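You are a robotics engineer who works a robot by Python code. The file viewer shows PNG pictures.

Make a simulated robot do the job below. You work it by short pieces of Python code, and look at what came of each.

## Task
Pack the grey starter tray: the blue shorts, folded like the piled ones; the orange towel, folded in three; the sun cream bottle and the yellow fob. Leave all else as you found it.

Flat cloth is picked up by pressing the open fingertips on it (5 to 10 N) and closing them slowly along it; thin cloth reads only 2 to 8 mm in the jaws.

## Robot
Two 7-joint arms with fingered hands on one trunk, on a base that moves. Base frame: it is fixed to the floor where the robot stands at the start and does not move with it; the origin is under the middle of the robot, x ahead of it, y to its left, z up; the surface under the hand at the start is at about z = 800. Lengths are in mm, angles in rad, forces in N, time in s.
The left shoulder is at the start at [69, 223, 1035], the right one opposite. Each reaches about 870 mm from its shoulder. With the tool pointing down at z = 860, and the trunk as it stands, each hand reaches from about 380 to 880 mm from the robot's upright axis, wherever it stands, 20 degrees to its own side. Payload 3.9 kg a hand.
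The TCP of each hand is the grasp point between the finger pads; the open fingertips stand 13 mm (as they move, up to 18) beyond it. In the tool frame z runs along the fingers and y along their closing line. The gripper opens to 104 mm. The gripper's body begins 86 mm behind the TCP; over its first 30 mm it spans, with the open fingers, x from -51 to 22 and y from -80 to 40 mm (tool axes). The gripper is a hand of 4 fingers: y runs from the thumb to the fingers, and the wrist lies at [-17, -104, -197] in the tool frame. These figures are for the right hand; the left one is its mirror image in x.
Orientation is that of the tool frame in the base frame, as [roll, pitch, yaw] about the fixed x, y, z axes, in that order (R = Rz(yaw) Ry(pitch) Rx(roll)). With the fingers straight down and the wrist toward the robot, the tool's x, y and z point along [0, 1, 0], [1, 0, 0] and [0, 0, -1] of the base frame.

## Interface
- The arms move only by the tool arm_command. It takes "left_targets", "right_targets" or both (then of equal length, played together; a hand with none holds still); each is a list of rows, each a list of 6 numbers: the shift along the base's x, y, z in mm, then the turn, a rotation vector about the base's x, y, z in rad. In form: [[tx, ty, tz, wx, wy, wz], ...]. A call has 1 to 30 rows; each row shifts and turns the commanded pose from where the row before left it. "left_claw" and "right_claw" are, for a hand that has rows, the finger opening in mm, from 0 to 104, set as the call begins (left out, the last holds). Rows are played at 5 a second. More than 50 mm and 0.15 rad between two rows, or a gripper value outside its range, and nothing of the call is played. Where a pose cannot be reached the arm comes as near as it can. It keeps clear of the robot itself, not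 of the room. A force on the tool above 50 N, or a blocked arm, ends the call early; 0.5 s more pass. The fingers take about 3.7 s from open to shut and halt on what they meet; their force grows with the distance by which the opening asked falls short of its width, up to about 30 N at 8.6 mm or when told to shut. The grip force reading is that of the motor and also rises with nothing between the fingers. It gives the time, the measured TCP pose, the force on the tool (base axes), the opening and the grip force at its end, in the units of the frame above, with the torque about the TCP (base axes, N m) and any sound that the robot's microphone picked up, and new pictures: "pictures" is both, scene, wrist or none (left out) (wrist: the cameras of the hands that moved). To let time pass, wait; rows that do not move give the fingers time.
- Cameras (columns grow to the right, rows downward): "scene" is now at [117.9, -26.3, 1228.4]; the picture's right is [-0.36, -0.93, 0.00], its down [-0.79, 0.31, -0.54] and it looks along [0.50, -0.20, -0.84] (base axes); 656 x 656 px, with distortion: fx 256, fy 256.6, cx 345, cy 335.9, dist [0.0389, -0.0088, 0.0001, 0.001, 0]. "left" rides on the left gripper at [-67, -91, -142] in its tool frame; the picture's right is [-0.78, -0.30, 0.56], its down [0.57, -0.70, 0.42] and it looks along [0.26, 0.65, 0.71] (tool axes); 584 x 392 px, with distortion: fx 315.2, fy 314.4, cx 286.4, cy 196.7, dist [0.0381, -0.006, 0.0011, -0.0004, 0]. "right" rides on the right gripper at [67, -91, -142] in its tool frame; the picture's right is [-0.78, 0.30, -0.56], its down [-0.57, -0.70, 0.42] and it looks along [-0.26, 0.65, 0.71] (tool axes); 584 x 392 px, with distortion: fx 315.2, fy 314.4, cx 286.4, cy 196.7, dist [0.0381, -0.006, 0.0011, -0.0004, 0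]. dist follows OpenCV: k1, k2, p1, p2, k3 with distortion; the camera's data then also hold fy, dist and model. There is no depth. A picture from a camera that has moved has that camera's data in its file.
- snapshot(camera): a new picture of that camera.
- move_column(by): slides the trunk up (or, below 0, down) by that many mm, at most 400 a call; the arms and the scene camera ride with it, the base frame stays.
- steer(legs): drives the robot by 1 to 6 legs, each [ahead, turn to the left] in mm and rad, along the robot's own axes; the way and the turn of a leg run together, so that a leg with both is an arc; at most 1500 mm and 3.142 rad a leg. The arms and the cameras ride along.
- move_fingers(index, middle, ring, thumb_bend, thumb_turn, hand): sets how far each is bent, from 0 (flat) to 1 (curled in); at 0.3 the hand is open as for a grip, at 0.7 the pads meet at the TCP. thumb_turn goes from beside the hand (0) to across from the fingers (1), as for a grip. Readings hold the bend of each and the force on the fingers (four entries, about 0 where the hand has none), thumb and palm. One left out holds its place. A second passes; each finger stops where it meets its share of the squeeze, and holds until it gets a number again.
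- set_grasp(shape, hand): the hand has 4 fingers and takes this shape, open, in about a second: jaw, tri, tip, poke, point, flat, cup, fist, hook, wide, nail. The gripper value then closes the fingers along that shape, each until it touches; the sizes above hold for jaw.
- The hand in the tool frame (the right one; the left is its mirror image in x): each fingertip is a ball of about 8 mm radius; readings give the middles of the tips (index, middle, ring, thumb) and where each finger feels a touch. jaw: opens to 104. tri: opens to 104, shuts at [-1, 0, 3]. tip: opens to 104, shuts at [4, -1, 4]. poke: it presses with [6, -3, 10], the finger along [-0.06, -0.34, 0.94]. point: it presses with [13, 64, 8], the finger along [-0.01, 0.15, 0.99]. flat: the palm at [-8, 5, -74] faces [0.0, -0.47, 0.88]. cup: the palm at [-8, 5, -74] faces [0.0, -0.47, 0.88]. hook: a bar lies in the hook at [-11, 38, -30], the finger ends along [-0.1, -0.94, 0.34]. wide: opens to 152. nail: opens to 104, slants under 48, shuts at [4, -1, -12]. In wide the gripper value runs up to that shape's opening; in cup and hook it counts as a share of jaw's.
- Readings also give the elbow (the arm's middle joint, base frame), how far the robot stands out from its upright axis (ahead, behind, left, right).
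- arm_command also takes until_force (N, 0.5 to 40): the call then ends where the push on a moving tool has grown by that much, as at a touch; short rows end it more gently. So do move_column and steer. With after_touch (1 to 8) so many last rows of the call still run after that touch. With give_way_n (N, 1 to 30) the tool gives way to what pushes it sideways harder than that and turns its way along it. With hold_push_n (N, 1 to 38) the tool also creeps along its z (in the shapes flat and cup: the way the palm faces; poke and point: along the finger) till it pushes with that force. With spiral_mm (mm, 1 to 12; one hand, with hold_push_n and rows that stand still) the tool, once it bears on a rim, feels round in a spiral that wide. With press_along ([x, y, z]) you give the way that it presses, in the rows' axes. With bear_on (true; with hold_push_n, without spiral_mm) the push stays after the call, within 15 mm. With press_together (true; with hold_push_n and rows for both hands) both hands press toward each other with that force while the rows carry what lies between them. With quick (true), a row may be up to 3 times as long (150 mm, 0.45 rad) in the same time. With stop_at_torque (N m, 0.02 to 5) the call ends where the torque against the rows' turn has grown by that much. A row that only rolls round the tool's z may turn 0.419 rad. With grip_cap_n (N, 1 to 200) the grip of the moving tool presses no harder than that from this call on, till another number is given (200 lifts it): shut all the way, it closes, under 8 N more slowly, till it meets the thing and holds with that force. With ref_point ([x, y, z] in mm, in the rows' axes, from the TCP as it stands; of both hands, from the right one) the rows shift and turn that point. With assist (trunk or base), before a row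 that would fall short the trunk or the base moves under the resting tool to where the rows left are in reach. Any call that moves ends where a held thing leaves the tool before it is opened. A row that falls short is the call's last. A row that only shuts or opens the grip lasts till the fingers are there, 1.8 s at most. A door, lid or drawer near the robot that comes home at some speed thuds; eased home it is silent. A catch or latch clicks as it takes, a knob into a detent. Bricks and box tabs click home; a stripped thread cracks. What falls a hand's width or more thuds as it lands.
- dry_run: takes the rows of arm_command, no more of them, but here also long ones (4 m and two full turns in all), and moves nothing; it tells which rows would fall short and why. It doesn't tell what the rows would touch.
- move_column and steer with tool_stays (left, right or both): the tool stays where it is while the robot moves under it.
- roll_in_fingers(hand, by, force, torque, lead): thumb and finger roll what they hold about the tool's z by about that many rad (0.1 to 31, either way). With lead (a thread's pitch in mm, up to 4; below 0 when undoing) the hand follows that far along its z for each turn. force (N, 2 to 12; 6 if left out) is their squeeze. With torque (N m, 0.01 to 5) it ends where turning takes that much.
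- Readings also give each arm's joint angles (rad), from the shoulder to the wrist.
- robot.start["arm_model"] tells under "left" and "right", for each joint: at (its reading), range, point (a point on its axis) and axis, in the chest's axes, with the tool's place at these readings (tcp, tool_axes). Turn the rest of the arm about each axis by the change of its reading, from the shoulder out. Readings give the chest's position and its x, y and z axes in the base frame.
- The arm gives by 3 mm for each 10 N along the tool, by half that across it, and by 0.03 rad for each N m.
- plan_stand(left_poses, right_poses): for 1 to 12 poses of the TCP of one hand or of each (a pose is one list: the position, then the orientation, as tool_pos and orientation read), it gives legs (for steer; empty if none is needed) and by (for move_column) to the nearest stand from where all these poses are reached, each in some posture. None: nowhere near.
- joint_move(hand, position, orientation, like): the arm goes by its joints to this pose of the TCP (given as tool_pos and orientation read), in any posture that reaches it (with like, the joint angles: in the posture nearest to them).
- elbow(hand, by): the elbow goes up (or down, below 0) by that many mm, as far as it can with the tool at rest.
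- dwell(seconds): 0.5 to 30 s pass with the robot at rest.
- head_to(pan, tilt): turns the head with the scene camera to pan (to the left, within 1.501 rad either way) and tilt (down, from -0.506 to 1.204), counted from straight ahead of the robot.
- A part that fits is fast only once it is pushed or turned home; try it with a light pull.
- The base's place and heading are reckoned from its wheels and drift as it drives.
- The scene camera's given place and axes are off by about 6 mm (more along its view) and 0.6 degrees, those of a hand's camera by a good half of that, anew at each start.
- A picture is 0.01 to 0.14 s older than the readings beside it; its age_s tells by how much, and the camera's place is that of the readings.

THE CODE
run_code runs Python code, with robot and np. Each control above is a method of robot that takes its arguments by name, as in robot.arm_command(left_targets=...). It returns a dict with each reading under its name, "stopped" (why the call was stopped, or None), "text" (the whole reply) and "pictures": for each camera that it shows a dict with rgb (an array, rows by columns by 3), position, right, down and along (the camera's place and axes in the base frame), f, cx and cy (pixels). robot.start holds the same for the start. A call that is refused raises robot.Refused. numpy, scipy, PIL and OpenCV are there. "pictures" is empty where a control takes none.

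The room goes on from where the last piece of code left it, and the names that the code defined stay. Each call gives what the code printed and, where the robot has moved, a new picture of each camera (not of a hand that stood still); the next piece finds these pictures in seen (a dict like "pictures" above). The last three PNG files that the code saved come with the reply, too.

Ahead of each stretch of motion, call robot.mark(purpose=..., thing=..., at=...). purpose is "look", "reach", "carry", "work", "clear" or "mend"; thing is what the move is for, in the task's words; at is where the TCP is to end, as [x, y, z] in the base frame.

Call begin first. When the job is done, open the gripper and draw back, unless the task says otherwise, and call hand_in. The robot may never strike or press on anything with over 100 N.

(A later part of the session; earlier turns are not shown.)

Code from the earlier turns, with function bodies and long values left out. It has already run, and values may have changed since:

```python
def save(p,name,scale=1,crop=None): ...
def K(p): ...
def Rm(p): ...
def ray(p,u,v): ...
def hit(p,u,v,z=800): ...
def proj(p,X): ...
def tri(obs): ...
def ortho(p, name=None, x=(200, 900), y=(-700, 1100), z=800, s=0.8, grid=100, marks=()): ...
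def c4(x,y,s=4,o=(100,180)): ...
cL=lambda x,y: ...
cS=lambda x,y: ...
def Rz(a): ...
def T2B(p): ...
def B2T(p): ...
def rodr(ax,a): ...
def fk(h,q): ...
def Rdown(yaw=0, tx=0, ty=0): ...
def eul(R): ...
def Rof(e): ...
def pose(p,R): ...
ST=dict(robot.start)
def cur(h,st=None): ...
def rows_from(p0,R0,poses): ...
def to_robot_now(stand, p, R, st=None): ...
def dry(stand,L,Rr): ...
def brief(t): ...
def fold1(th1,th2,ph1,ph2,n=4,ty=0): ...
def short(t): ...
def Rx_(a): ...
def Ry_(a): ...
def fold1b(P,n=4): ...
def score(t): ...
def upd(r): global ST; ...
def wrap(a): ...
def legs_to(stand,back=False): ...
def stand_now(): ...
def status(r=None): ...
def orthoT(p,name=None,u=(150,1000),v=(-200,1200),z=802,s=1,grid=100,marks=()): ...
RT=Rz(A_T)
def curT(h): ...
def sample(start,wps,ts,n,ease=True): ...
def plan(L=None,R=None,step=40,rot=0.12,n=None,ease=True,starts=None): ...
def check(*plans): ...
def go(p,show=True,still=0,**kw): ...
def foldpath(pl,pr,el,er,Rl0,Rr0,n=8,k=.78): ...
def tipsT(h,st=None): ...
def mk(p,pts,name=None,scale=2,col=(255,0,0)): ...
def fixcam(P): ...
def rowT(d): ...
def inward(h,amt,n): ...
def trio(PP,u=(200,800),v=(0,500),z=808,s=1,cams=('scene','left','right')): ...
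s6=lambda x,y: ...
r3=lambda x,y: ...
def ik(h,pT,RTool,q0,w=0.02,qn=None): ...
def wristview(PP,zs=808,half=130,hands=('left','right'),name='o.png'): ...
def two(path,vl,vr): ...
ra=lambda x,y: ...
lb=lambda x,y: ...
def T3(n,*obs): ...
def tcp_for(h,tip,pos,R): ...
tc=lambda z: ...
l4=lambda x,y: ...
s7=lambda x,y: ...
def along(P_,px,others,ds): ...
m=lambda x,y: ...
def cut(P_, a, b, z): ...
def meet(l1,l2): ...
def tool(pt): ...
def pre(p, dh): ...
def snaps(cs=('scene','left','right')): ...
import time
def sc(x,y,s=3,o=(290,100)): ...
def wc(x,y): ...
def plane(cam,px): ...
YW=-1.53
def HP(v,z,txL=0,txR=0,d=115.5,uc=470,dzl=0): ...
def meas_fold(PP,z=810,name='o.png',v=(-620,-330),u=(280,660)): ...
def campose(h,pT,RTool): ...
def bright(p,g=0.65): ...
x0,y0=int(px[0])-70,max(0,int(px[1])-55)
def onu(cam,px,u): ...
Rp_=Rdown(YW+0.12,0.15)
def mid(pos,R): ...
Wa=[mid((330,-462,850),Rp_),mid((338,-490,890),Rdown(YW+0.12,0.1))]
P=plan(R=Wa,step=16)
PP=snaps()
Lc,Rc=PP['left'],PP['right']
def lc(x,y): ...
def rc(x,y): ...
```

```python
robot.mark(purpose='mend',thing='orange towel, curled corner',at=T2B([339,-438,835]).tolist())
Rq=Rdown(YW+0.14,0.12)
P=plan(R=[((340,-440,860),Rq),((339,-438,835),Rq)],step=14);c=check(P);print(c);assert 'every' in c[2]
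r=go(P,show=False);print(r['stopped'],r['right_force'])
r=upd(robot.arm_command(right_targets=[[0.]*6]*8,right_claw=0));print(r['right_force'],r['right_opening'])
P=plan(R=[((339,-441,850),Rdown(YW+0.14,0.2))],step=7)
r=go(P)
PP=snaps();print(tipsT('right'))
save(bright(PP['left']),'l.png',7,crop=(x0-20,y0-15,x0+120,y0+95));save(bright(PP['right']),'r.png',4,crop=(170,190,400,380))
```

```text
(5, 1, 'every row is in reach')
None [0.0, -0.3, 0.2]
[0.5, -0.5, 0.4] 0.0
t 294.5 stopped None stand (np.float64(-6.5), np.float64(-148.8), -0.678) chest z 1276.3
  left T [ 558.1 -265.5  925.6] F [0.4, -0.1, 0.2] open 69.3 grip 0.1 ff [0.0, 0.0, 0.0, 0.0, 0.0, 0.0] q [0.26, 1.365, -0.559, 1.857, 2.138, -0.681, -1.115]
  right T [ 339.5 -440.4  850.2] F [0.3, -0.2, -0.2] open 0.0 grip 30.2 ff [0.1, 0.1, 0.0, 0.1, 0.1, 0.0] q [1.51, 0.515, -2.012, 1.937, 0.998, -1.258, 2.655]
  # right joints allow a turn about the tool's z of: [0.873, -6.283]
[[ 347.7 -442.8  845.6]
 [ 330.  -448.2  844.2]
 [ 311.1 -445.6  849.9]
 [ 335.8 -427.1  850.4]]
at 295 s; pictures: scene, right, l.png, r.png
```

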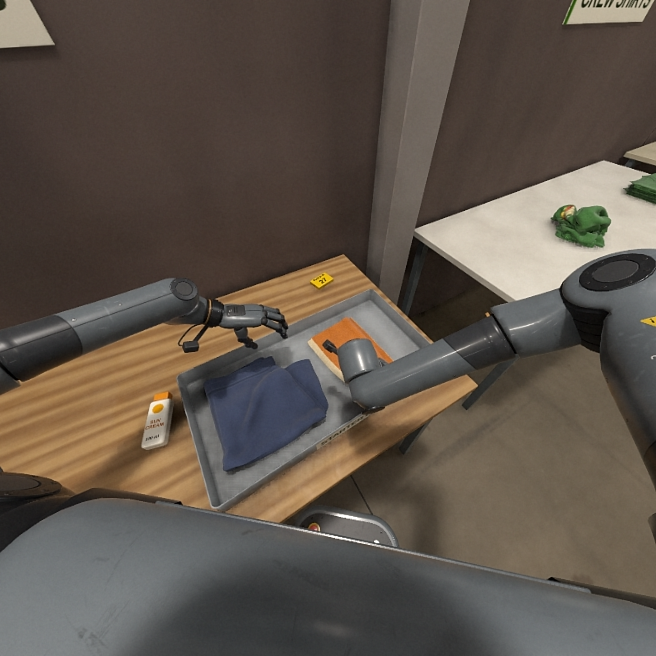

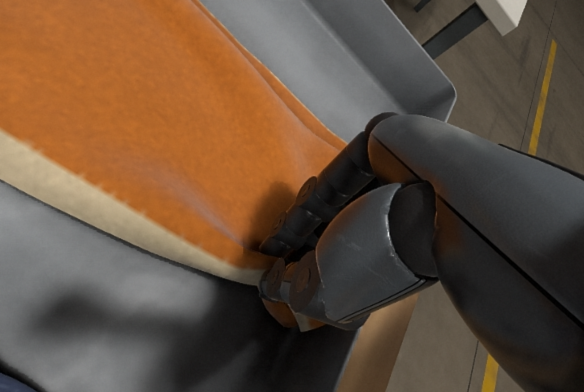

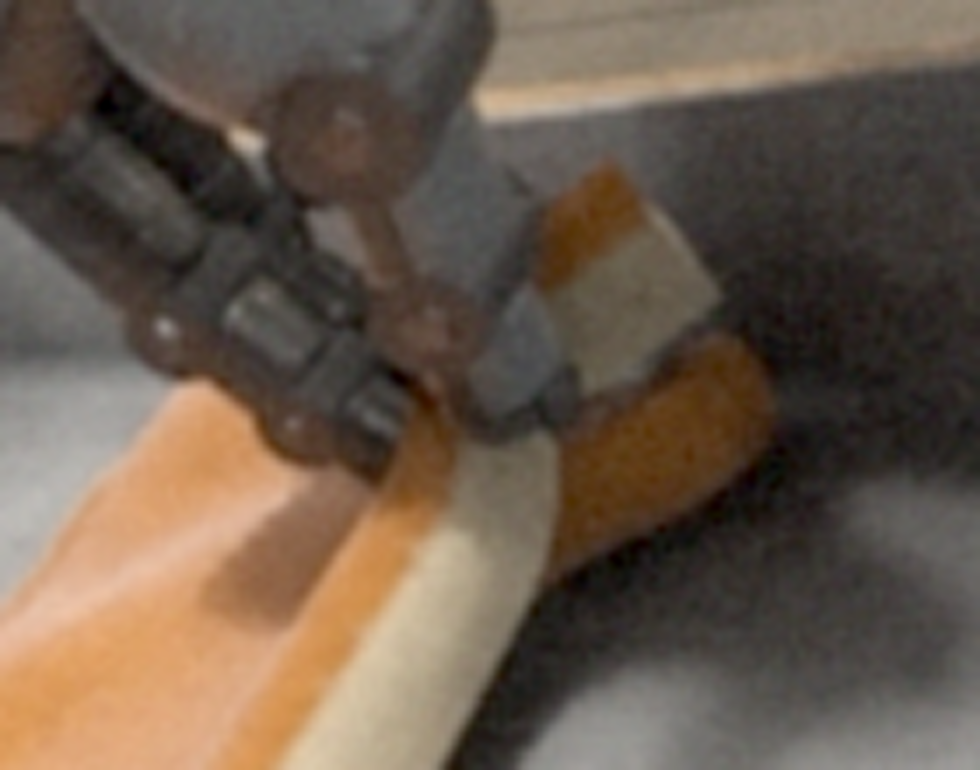

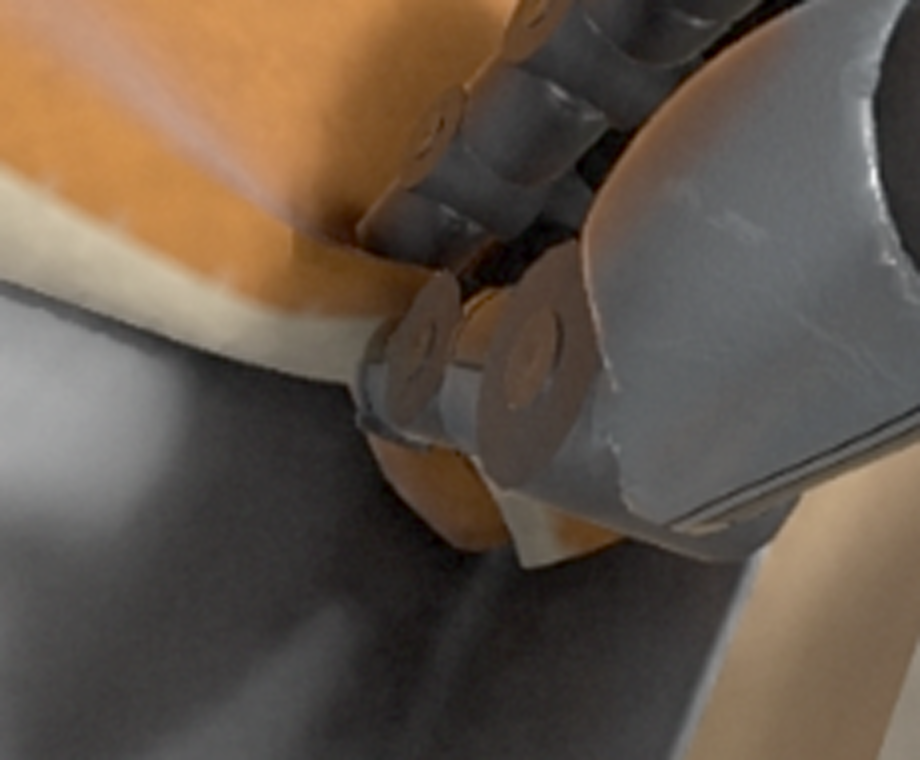

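```python
P=plan(R=[((340,-448,874),Rdown(YW+0.14,0.42))],step=9,rot=0.08)
r=go(P,show=False);print(r['stopped'],r['right_force'])
robot.mark(purpose='clear',thing='orange towel',at=T2B([340,-448,874]).tolist())
r=upd(robot.set_grasp(shape='jaw',hand='right'));status(r)
PP=snaps();print(tipsT('right'))
save(bright(PP['left']),'l.png',7,crop=(x0-20,y0-15,x0+120,y0+95));save(bright(PP['right']),'r.png',2)
```

```text
None [0.2, -0.1, -0.4]
t 296.7 stopped None stand (np.float64(-6.5), np.float64(-148.8), -0.678) chest z 1278.6
  left T [ 558.2 -265.3  925.6] F [0.3, 0.1, 0.2] open 69.3 grip 0.1 ff [0.0, 0.0, 0.0, 0.0, 0.0, 0.0] q [0.26, 1.36, -0.56, 1.854, 2.136, -0.681, -1.119]
  right T [ 339.4 -448.7  874. ] F [0.1, -0.3, -0.3] open 97.8 grip 0.1 ff [0.0, 0.1, 0.0, 0.0, 0.0, 0.0] q [1.52, 0.668, -1.944, 1.965, 1.161, -1.098, 2.456]
[[ 359.7 -493.4  848.8]
 [ 337.8 -500.2  846.4]
 [ 314.3 -507.7  848.9]
 [ 329.7 -396.9  894.9]]
at 297 s; pictures: scene, right, l.png, r.png
```

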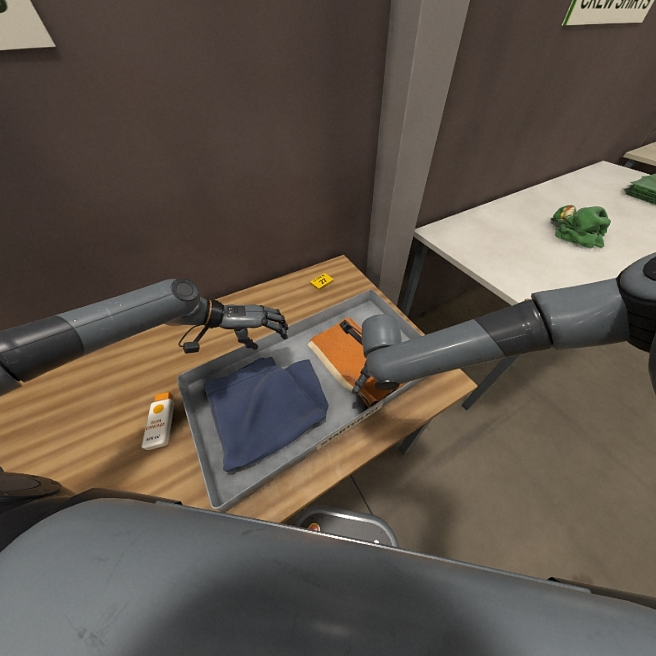

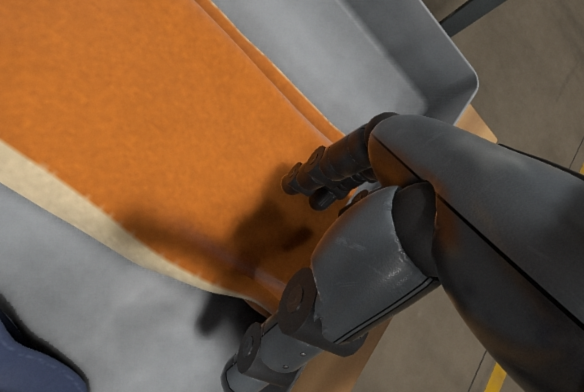

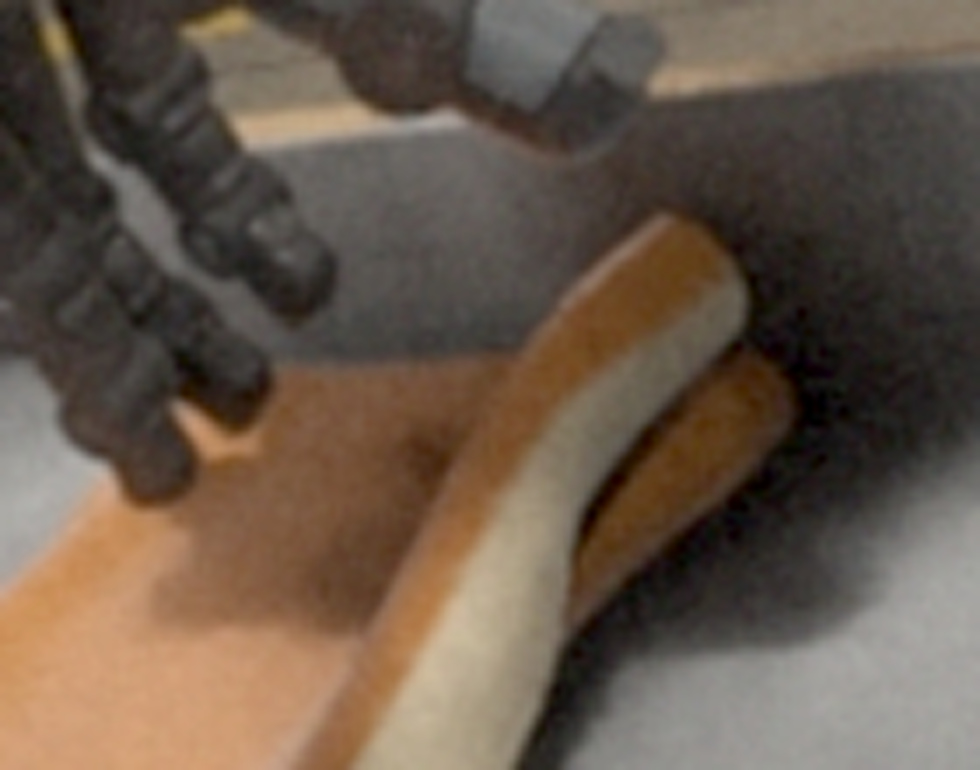

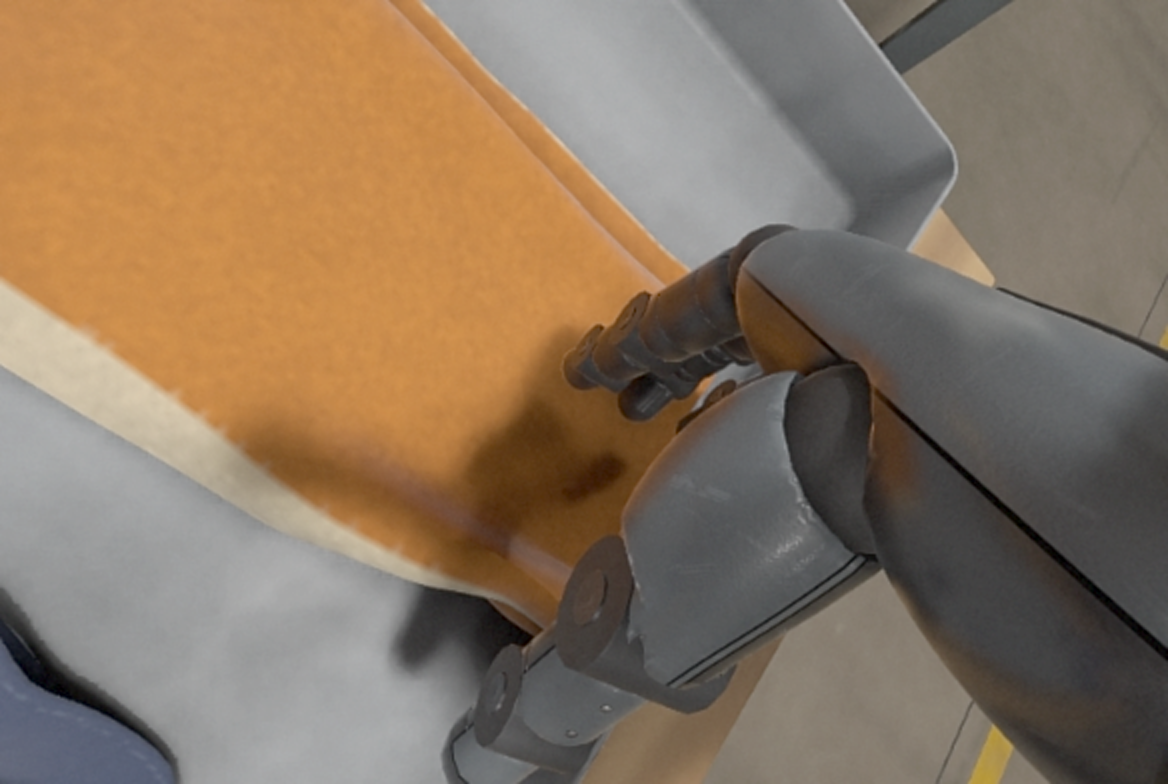

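```python
Lc,Rc=PP['left'],PP['right']
def lc(x,y): return ((x+.5)/7-.5+363,(y+.5)/7-.5+14)
def rc(x,y): return ((x+.5)/2-.5,(y+.5)/2-.5)
for u in(300,303,306): print(u,'top',onu(Lc,lc(665,212),u),'outer',onu(Lc,lc(750,295),u),'foot',onu(Lc,lc(738,340),u),'loop',onu(Lc,lc(797,410),u))
T3('edge crosses loop',(Lc,*lc(570,630)),(Rc,*rc(490,598)))
save(orthoT(Rc,u=(270,420),v=(-520,-360),z=840,s=5,grid=25,marks=tipsT('right')),'o.png')
save(bright(Rc),'r.png',6,crop=(190,240,330,350))
```

```text
300 top [ 300.  -434.7  849.6] outer [ 300.  -424.8  834.7] foot [ 300.  -430.5  826.1] loop [ 300.  -424.5  813.1]
303 top [ 303.  -430.5  852.2] outer [ 303.  -420.7  837.4] foot [ 303.  -426.3  829. ] loop [ 303.  -420.4  816.1]
306 top [ 306.  -426.2  854.7] outer [ 306.  -416.6  840.2] foot [ 306.  -422.1  831.8] loop [ 306.  -416.2  819.1]
edge crosses loop [ 333.5 -423.6  812.1] [array([ 8.7, -8.6]), array([ -8.2, -14.2])]
at 297 s; pictures: o.png, r.png
```

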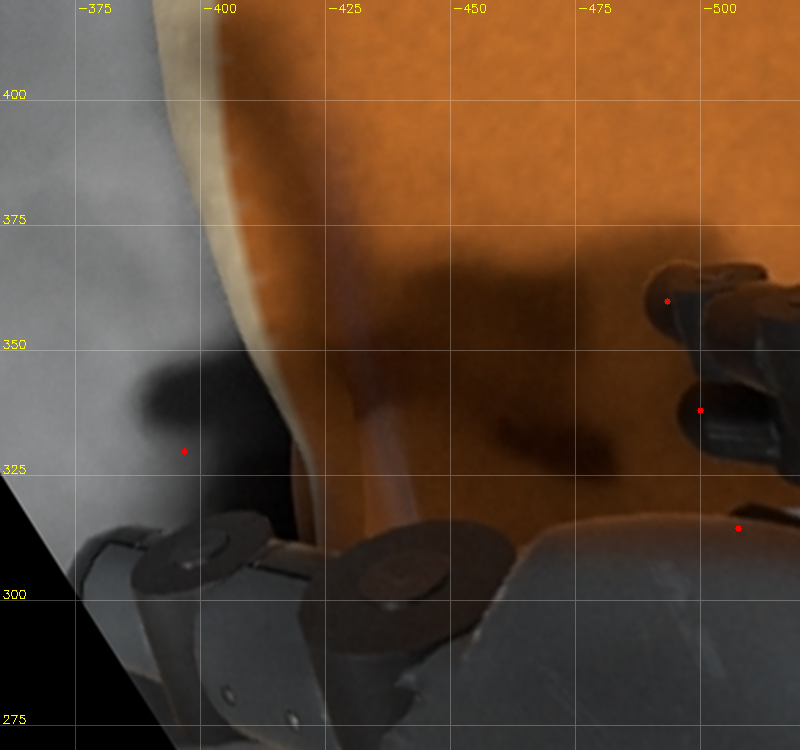

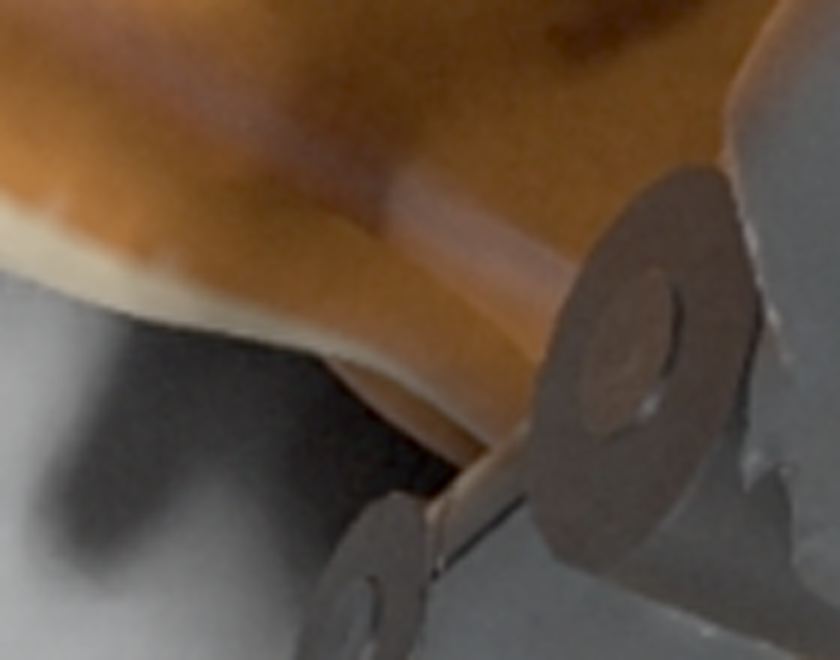

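```python
Rt=Rdown(YW+0.42,-0.12)
def th(pos,R=Rt): return (tcp_for('right',3,pos,R),R)
Wa=[th((322,-396,872),Rdown(YW+0.32,0.08)),th((318,-410,852)),th((317,-429,846)),th((317,-441,833.5))]
for w in Wa: print(np.round([w[0]+w[1]@np.array(t) for t in ST['right_fingertips']]).tolist())
Pa=plan(R=Wa[:2],step=14,rot=0.1);Pb=plan(R=Wa[2:],step=7,starts={'right':Wa[1]})
P={k:Pa[k]+Pb[k] for k in Pa};c=check(P);print(c);assert 'every' in c[2]
robot.mark(purpose='mend',thing='orange towel, curled corner',at=T2B(Wa[-1][0]).tolist())
r=go(P,still=1)
PP=snaps();print(tipsT('right'))
save(bright(PP['left']),'l.png',7,crop=(x0-20,y0-15,x0+120,y0+95));save(bright(PP['right']),'r.png',4,crop=(120,222,350,392))
```

```text
[[372.0, -495.0, 862.0], [352.0, -506.0, 861.0], [330.0, -516.0, 864.0], [322.0, -396.0, 872.0]]
[[377.0, -503.0, 864.0], [359.0, -516.0, 863.0], [337.0, -528.0, 867.0], [318.0, -410.0, 852.0]]
[[376.0, -522.0, 858.0], [358.0, -535.0, 857.0], [336.0, -547.0, 861.0], [317.0, -429.0, 846.0]]
[[376.0, -534.0, 845.0], [358.0, -547.0, 845.0], [336.0, -559.0, 849.0], [317.0, -441.0, 834.0]]
(13, 1, 'every row is in reach')
t 299.8 stopped None stand (np.float64(-6.5), np.float64(-148.8), -0.678) chest z 1278.5
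  left T [ 558.2 -265.3  925.6] F [0.4, -0.1, 0.2] open 69.3 grip 0.1 ff [0.0, 0.1, 0.0, 0.0, 0.1, 0.0] q [0.26, 1.36, -0.56, 1.854, 2.136, -0.681, -1.119]
  right T [ 342.2 -490.9  842.9] F [0.0, -0.4, 0.8] open 102.8 grip 0.0 ff [0.0, 0.1, 0.0, 0.0, 0.0, 0.0] q [1.389, 0.546, -2.101, 1.925, 0.525, -1.419, 2.555]
  # right joints allow a turn about the tool's z of: [1.047, -6.283]
[[ 377.  -534.8  844.8]
 [ 358.9 -549.5  845.8]
 [ 336.5 -559.6  850.5]
 [ 315.4 -436.2  834.9]]
at 300 s; pictures: scene, right, l.png, r.png
```

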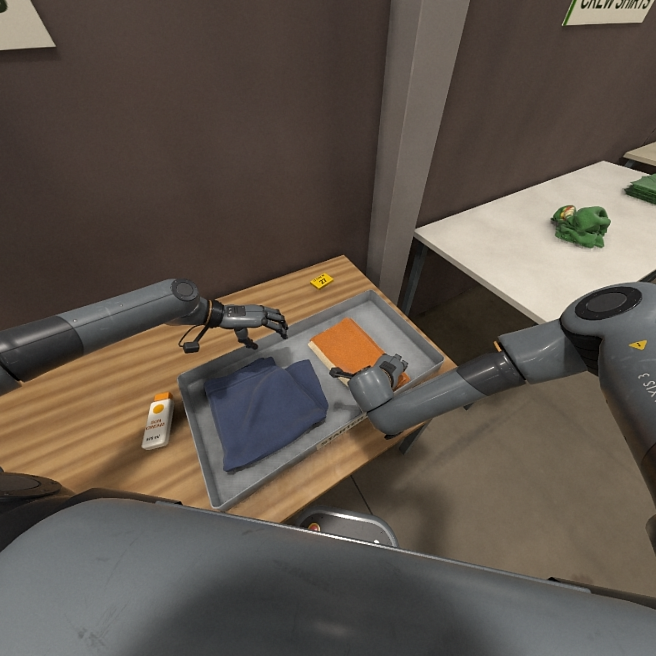

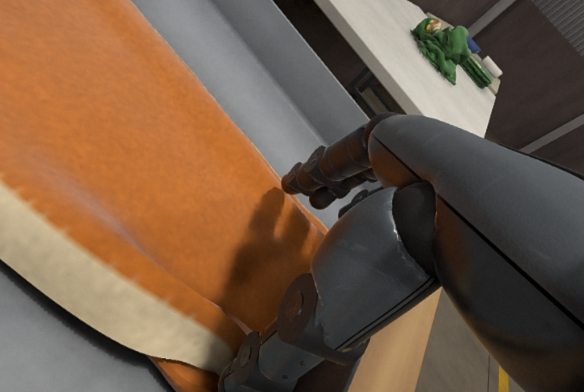

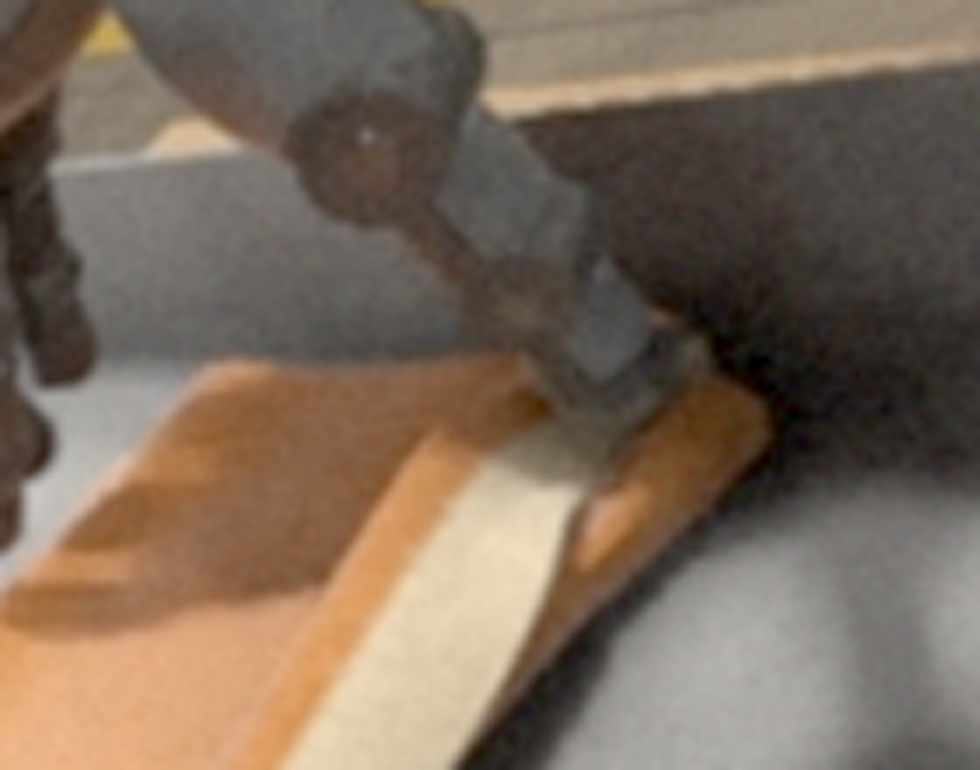

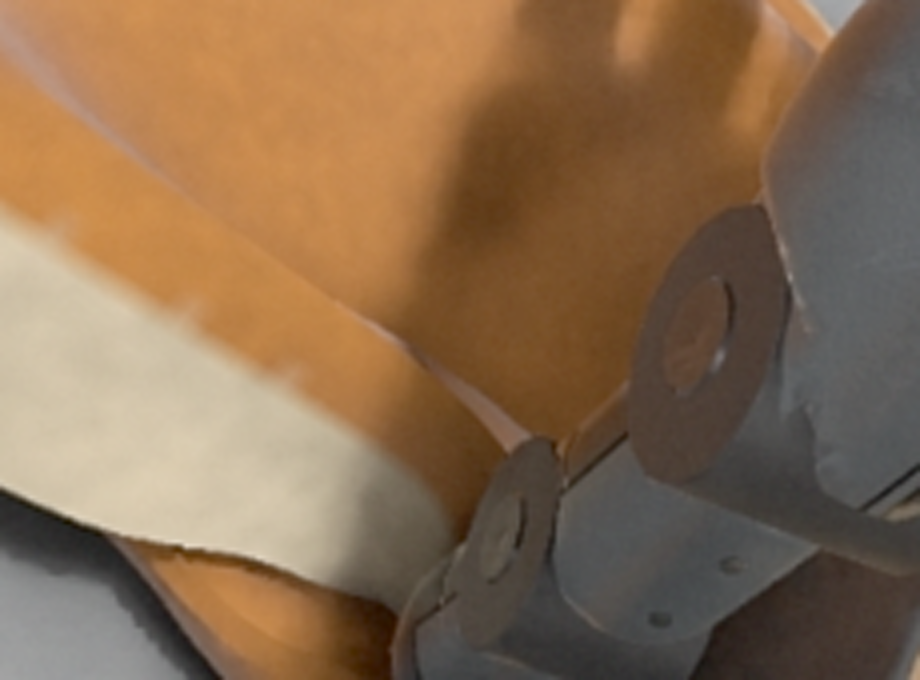

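```python
p0,R0=curT('right')
Wa=[(p0+[0,12,-1.5],R0),(p0+[-1,24,-3.5],R0),(p0+[-1,33,-7],R0)]
P=plan(R=Wa,step=5)
r=go(P,still=1)
PP=snaps();print(tipsT('right'))
save(bright(PP['left']),'l.png',7,crop=(x0-20,y0-15,x0+120,y0+95));save(bright(PP['right']),'r.png',4,crop=(120,222,350,392))
```

```text
t 302.2 stopped None stand (np.float64(-6.5), np.float64(-148.8), -0.678) chest z 1278.5
  left T [ 558.3 -265.2  925.5] F [0.3, -0.1, 0.2] open 69.3 grip 0.0 ff [0.1, 0.0, 0.0, 0.0, 0.0, 0.1] q [0.26, 1.36, -0.56, 1.854, 2.136, -0.681, -1.119]
  right T [ 340.9 -457.9  835.8] F [0.4, -0.6, -0.1] open 102.8 grip 0.1 ff [0.1, 0.0, 0.1, 0.0, 0.0, 0.0] q [1.354, 0.469, -2.079, 1.911, 0.536, -1.487, 2.581]
  # right joints allow a turn about the tool's z of: [1.047, -6.283]
[[ 375.6 -501.8  837.7]
 [ 357.6 -516.5  838.7]
 [ 335.1 -526.6  843.4]
 [ 314.  -403.2  827.8]]
at 302 s; pictures: scene, right, l.png, r.png
```

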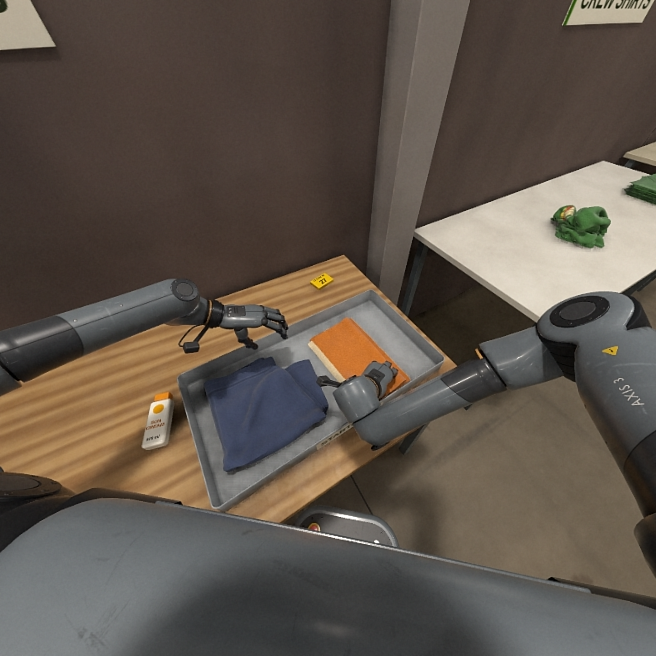

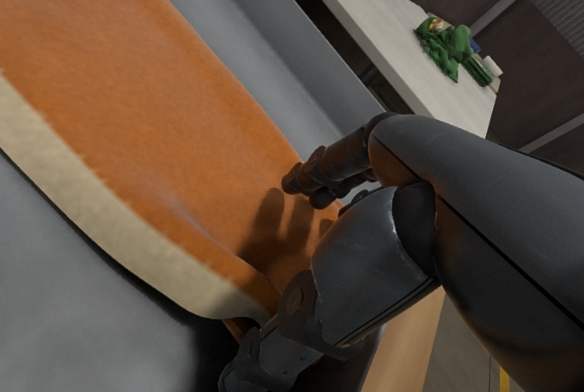

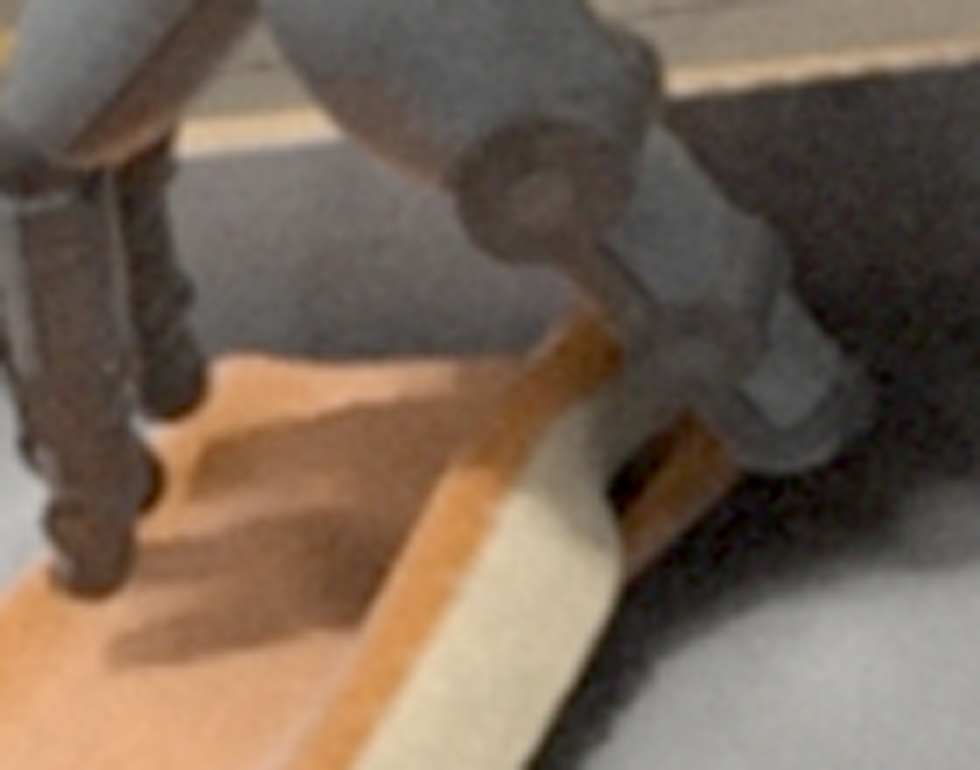

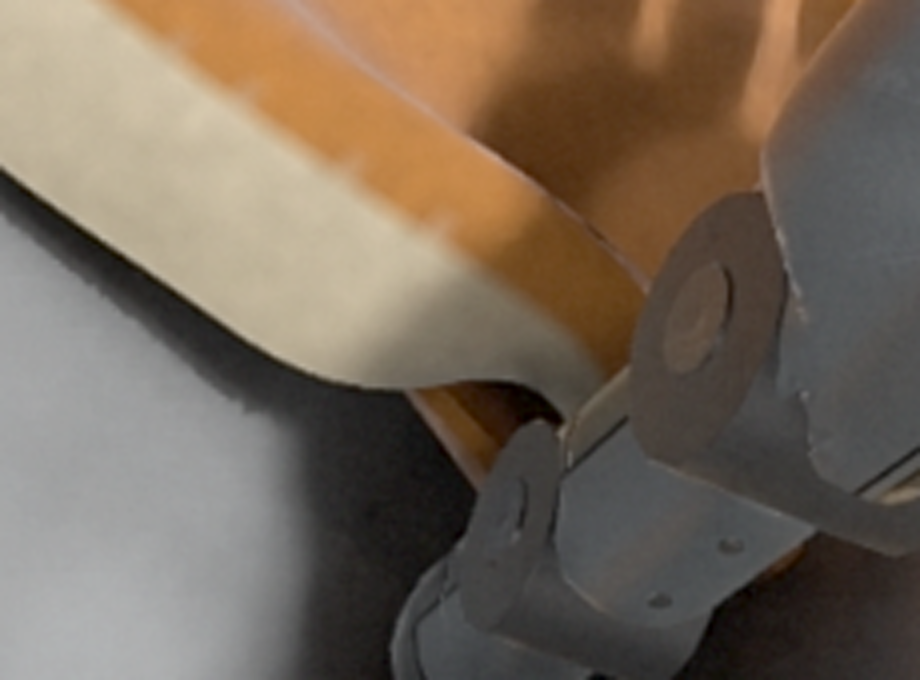

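```python
p0,R0=curT('right')
Wa=[(p0+[2,8,14],R0),(p0+[6,12,55],Rdown(YW+0.3,0.0))]
P=plan(R=Wa,step=18)
r=go(P,still=1)
time.sleep(1)
PP=snaps();print(tipsT('right'))
save(bright(PP['left']),'l.png',7,crop=(x0-20,y0-15,x0+120,y0+95));save(bright(PP['right']),'r.png',4,crop=(120,192,350,392))
```

```text
t 303.4 stopped None stand (np.float64(-6.5), np.float64(-148.8), -0.678) chest z 1279.3
  left T [ 558.4 -264.9  925.6] F [0.3, -0.1, 0.1] open 69.3 grip 0.1 ff [0.1, 0.1, 0.0, 0.0, 0.0, 0.1] q [0.26, 1.358, -0.562, 1.852, 2.135, -0.681, -1.121]
  right T [ 347.1 -445.   891. ] F [0.2, -0.3, -0.3] open 102.8 grip 0.0 ff [0.0, 0.0, 0.0, 0.0, 0.0, 0.0] q [1.422, 0.541, -1.918, 2.016, 0.763, -1.529, 2.555]
  # right joints allow a turn about the tool's z of: [0.873, -6.283]
[[ 376.4 -492.7  886.7]
 [ 356.8 -505.2  887.1]
 [ 333.4 -513.1  891.7]
 [ 326.8 -387.1  889.9]]
at 303 s; pictures: scene, right, l.png, r.png
```

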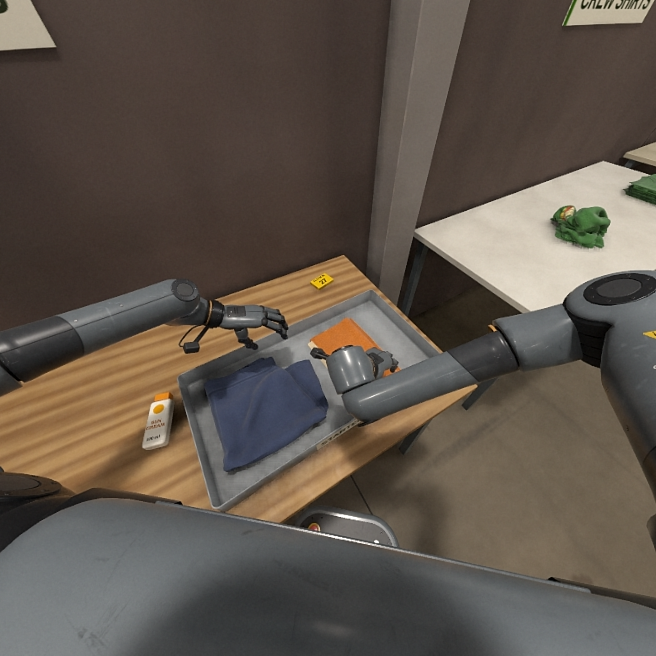

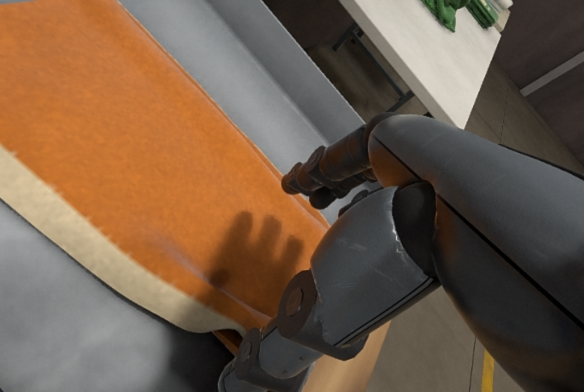

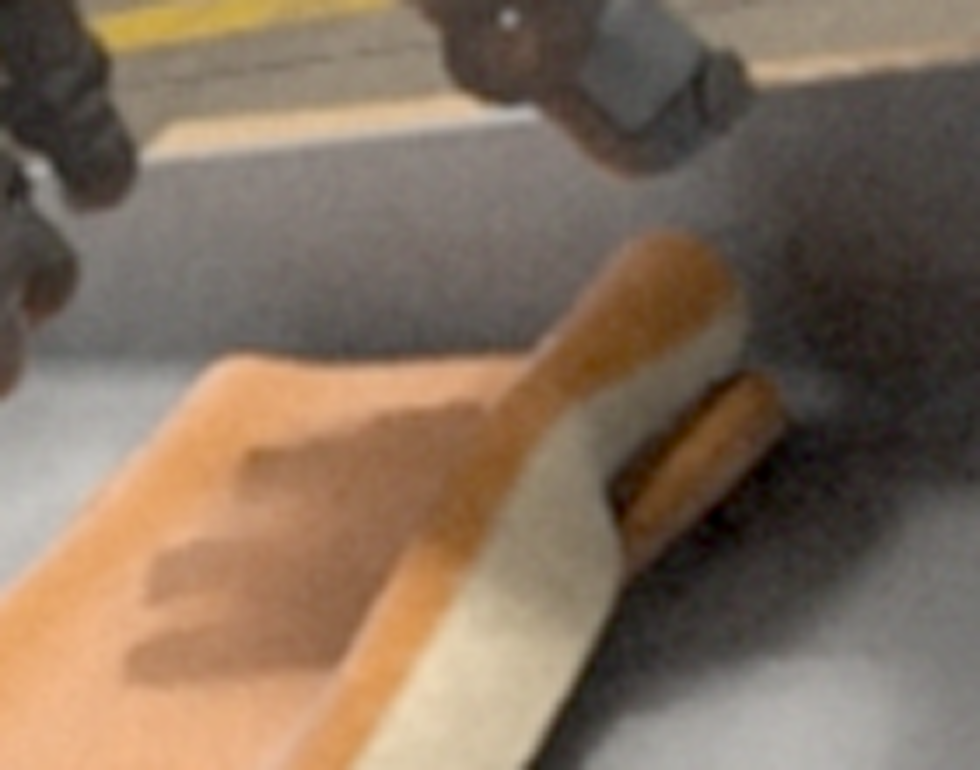

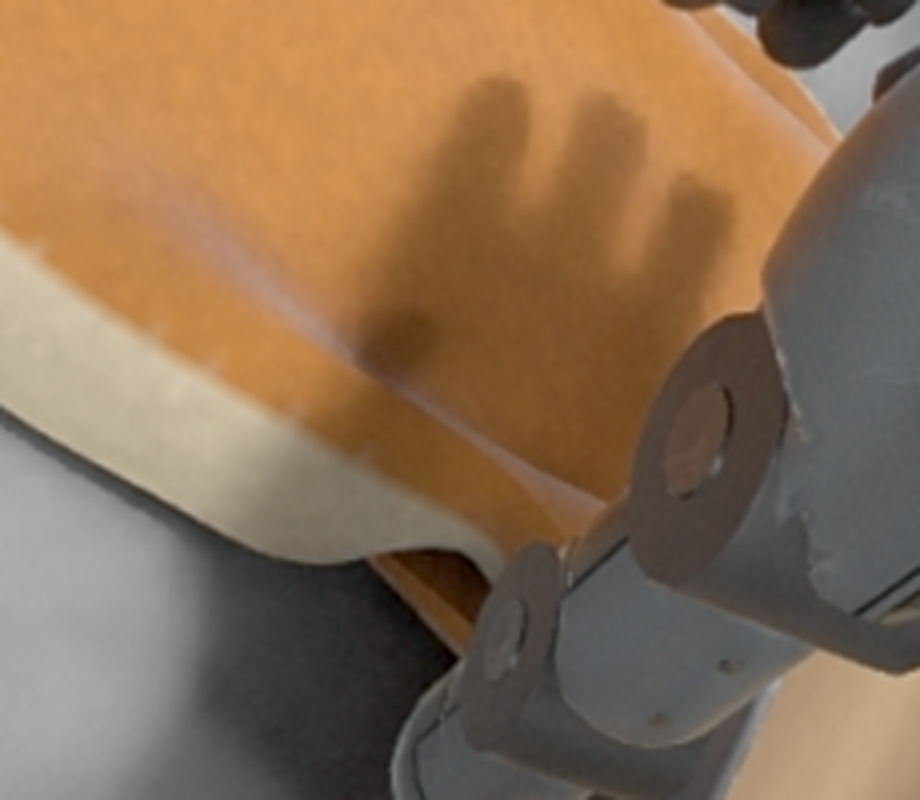

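```python
Lc,Rc=PP['left'],PP['right']
def rc(x,y): return ((x+.5)/4-.5+120,(y+.5)/4-.5+192)
# band edge seen from both hand cameras: intersect the two image curves
def edge_pts(cam,pts): return [cam_ray(cam,p) for p in pts]
def cam_ray(cam,px): return B2T(cam['position']),RT.T@ray(cam,*px)
Lcurve=[lc(*p) for p in [(745,345),(700,385),(650,435),(606,480),(620,545),(618,590),(580,680),(530,768)]]
Rcurve=[rc(*p) for p in [(490,580),(460,552),(400,553),(340,563),(280,556),(200,522),(100,465),(0,405)]]
def dense(c,n=12):
    c=np.array(c);return np.vstack([np.linspace(c[i],c[i+1],n,endpoint=False) for i in range(len(c)-1)])
Ld=dense(Lcurve)
for rp in Rcurve:
    best=min((( np.linalg.norm(np.hstack(e)),tuple(B2T(X))) for X,e in (tri([(Lc,*lp),(Rc,*rp)]) for lp in Ld)))
    print(np.round(best[1],1),round(best[0],1))
save(orthoT(Rc,u=(270,480),v=(-520,-330),z=815,s=4,grid=25),'o.png')
YL=-1.72
for tx in(-0.45,-0.6):
    print(ik('left',(365,-410,830),Rdown(YL,tx),np.array(ST['left_joint angles'])))
print(ST['left_fingertips'])
```

```text
[ 320.2 -424.6  828. ] 0.2
[ 327.2 -423.9  827.9] 0.1
[ 336.  -413.7  834.8] 0.1
[ 343.1 -403.6  841.7] 0.2
[ 348.3 -401.9  829.8] 0.0
[ 359.7 -398.3  823.8] 0.1
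[ 375.9 -394.1  819.8] 0.4
[ 387.4 -383.1  831.8] 11.8
(array([-0. ,  0.6, -0.7,  2. ,  1. , -0.5, -0.6]), np.float64(0.11294662593965732), array([ 294. ,   90.4, 1032.1]))
(array([ 0.1,  0.8, -0.8,  1.9,  1.5, -0.2, -0.9]), np.float64(0.16002792200072422), array([ 347.2,  102.1, 1068.5]))
[[-11.3, 42.5, 4.1], [11.6, 42.7, 3.2], [33.4, 42.1, 0.3], [-0.8, -43.8, 3.1]]
at 303 s; pictures: o.png
```

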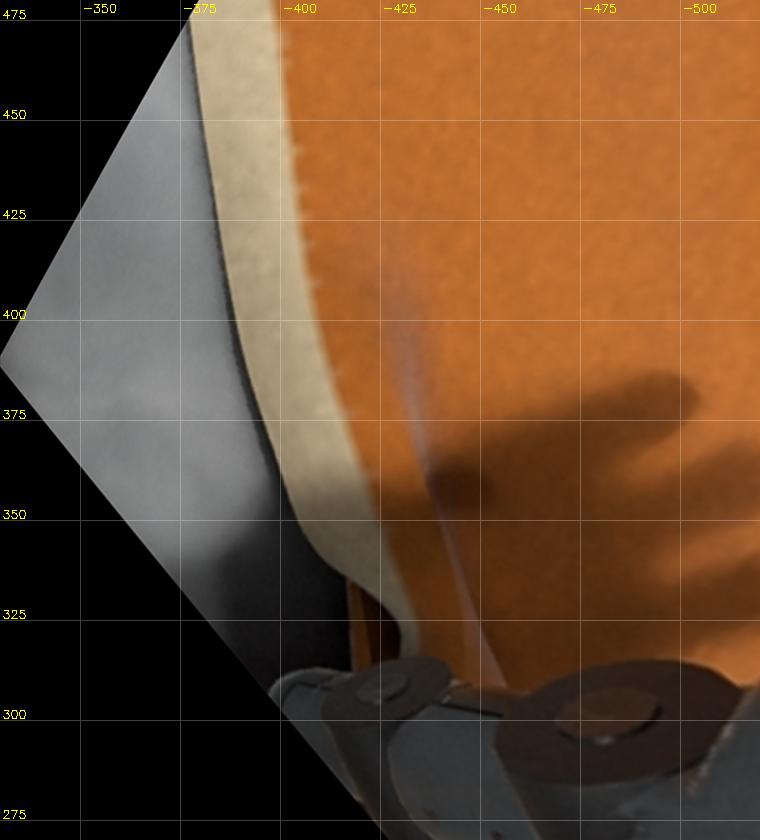

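```python
RL=Rdown(-1.70,-0.58)
THL=np.array([-0.5,-35.,3.])
def thl(pos,R=RL,t=None): return (np.array(pos,float)-R@(THL if t is None else t),R)
Lw=[((520,-280,925),Rdown(YW-0.22,-0.38)),thl((400,-345,880),Rdown(-1.72,-0.52)),thl((358,-372,840)),thl((355,-386,818))]
Rw=[((335,-520,950),Rdown(YW+0.45,0)),((300,-610,990),Rdown(YW+0.6,0)),((280,-650,1000),Rdown(YW+0.65,0)),((278,-654,1000),Rdown(YW+0.65,0))]
P=plan(L=Lw,R=Rw,step=28);c=check(P);print(c);assert 'every' in c[2]
robot.mark(purpose='mend',thing='orange towel, curled corner',at=T2B(Lw[-1][0]).tolist())
r=go(P,left_claw=52,right_claw=80)
PP=snaps();print(tipsT('left'))
save(bright(PP['left']),'l.png',2.2);save(PP['scene'],'s.png',4.5,crop=(270,280,470,480))
```

```text
(13, 1, 'every row is in reach')
t 306.8 stopped None stand (np.float64(-6.5), np.float64(-148.8), -0.678) chest z 1278.7
  left T [ 351.4 -413.8  839.8] F [0.3, 0.3, 0.2] open 51.9 grip 0.1 ff [0.1, 0.0, 0.0, 0.0, 0.0, 0.0] q [0.087, 0.822, -0.918, 1.979, 0.918, -0.133, -0.382]
  right T [ 278.  -654.6  999.2] F [0.0, -0.3, 0.0] open 82.7 grip 0.2 ff [0.0, 0.0, 0.1, 0.0, 0.0, 0.0] q [1.597, 1.393, -2.033, 2.26, 0.623, -0.962, 1.826]
  # left joints allow a turn about the tool's z of: [3.665, -0.698]
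  # right joints allow a turn about the tool's z of: [1.571, -0.873]
[[ 337.7 -442.9  854.8]
 [ 358.3 -445.6  855. ]
 [ 380.  -446.1  858.3]
 [ 355.2 -386.4  818.1]]
at 307 s; pictures: scene, right, left, l.png, s.png
```

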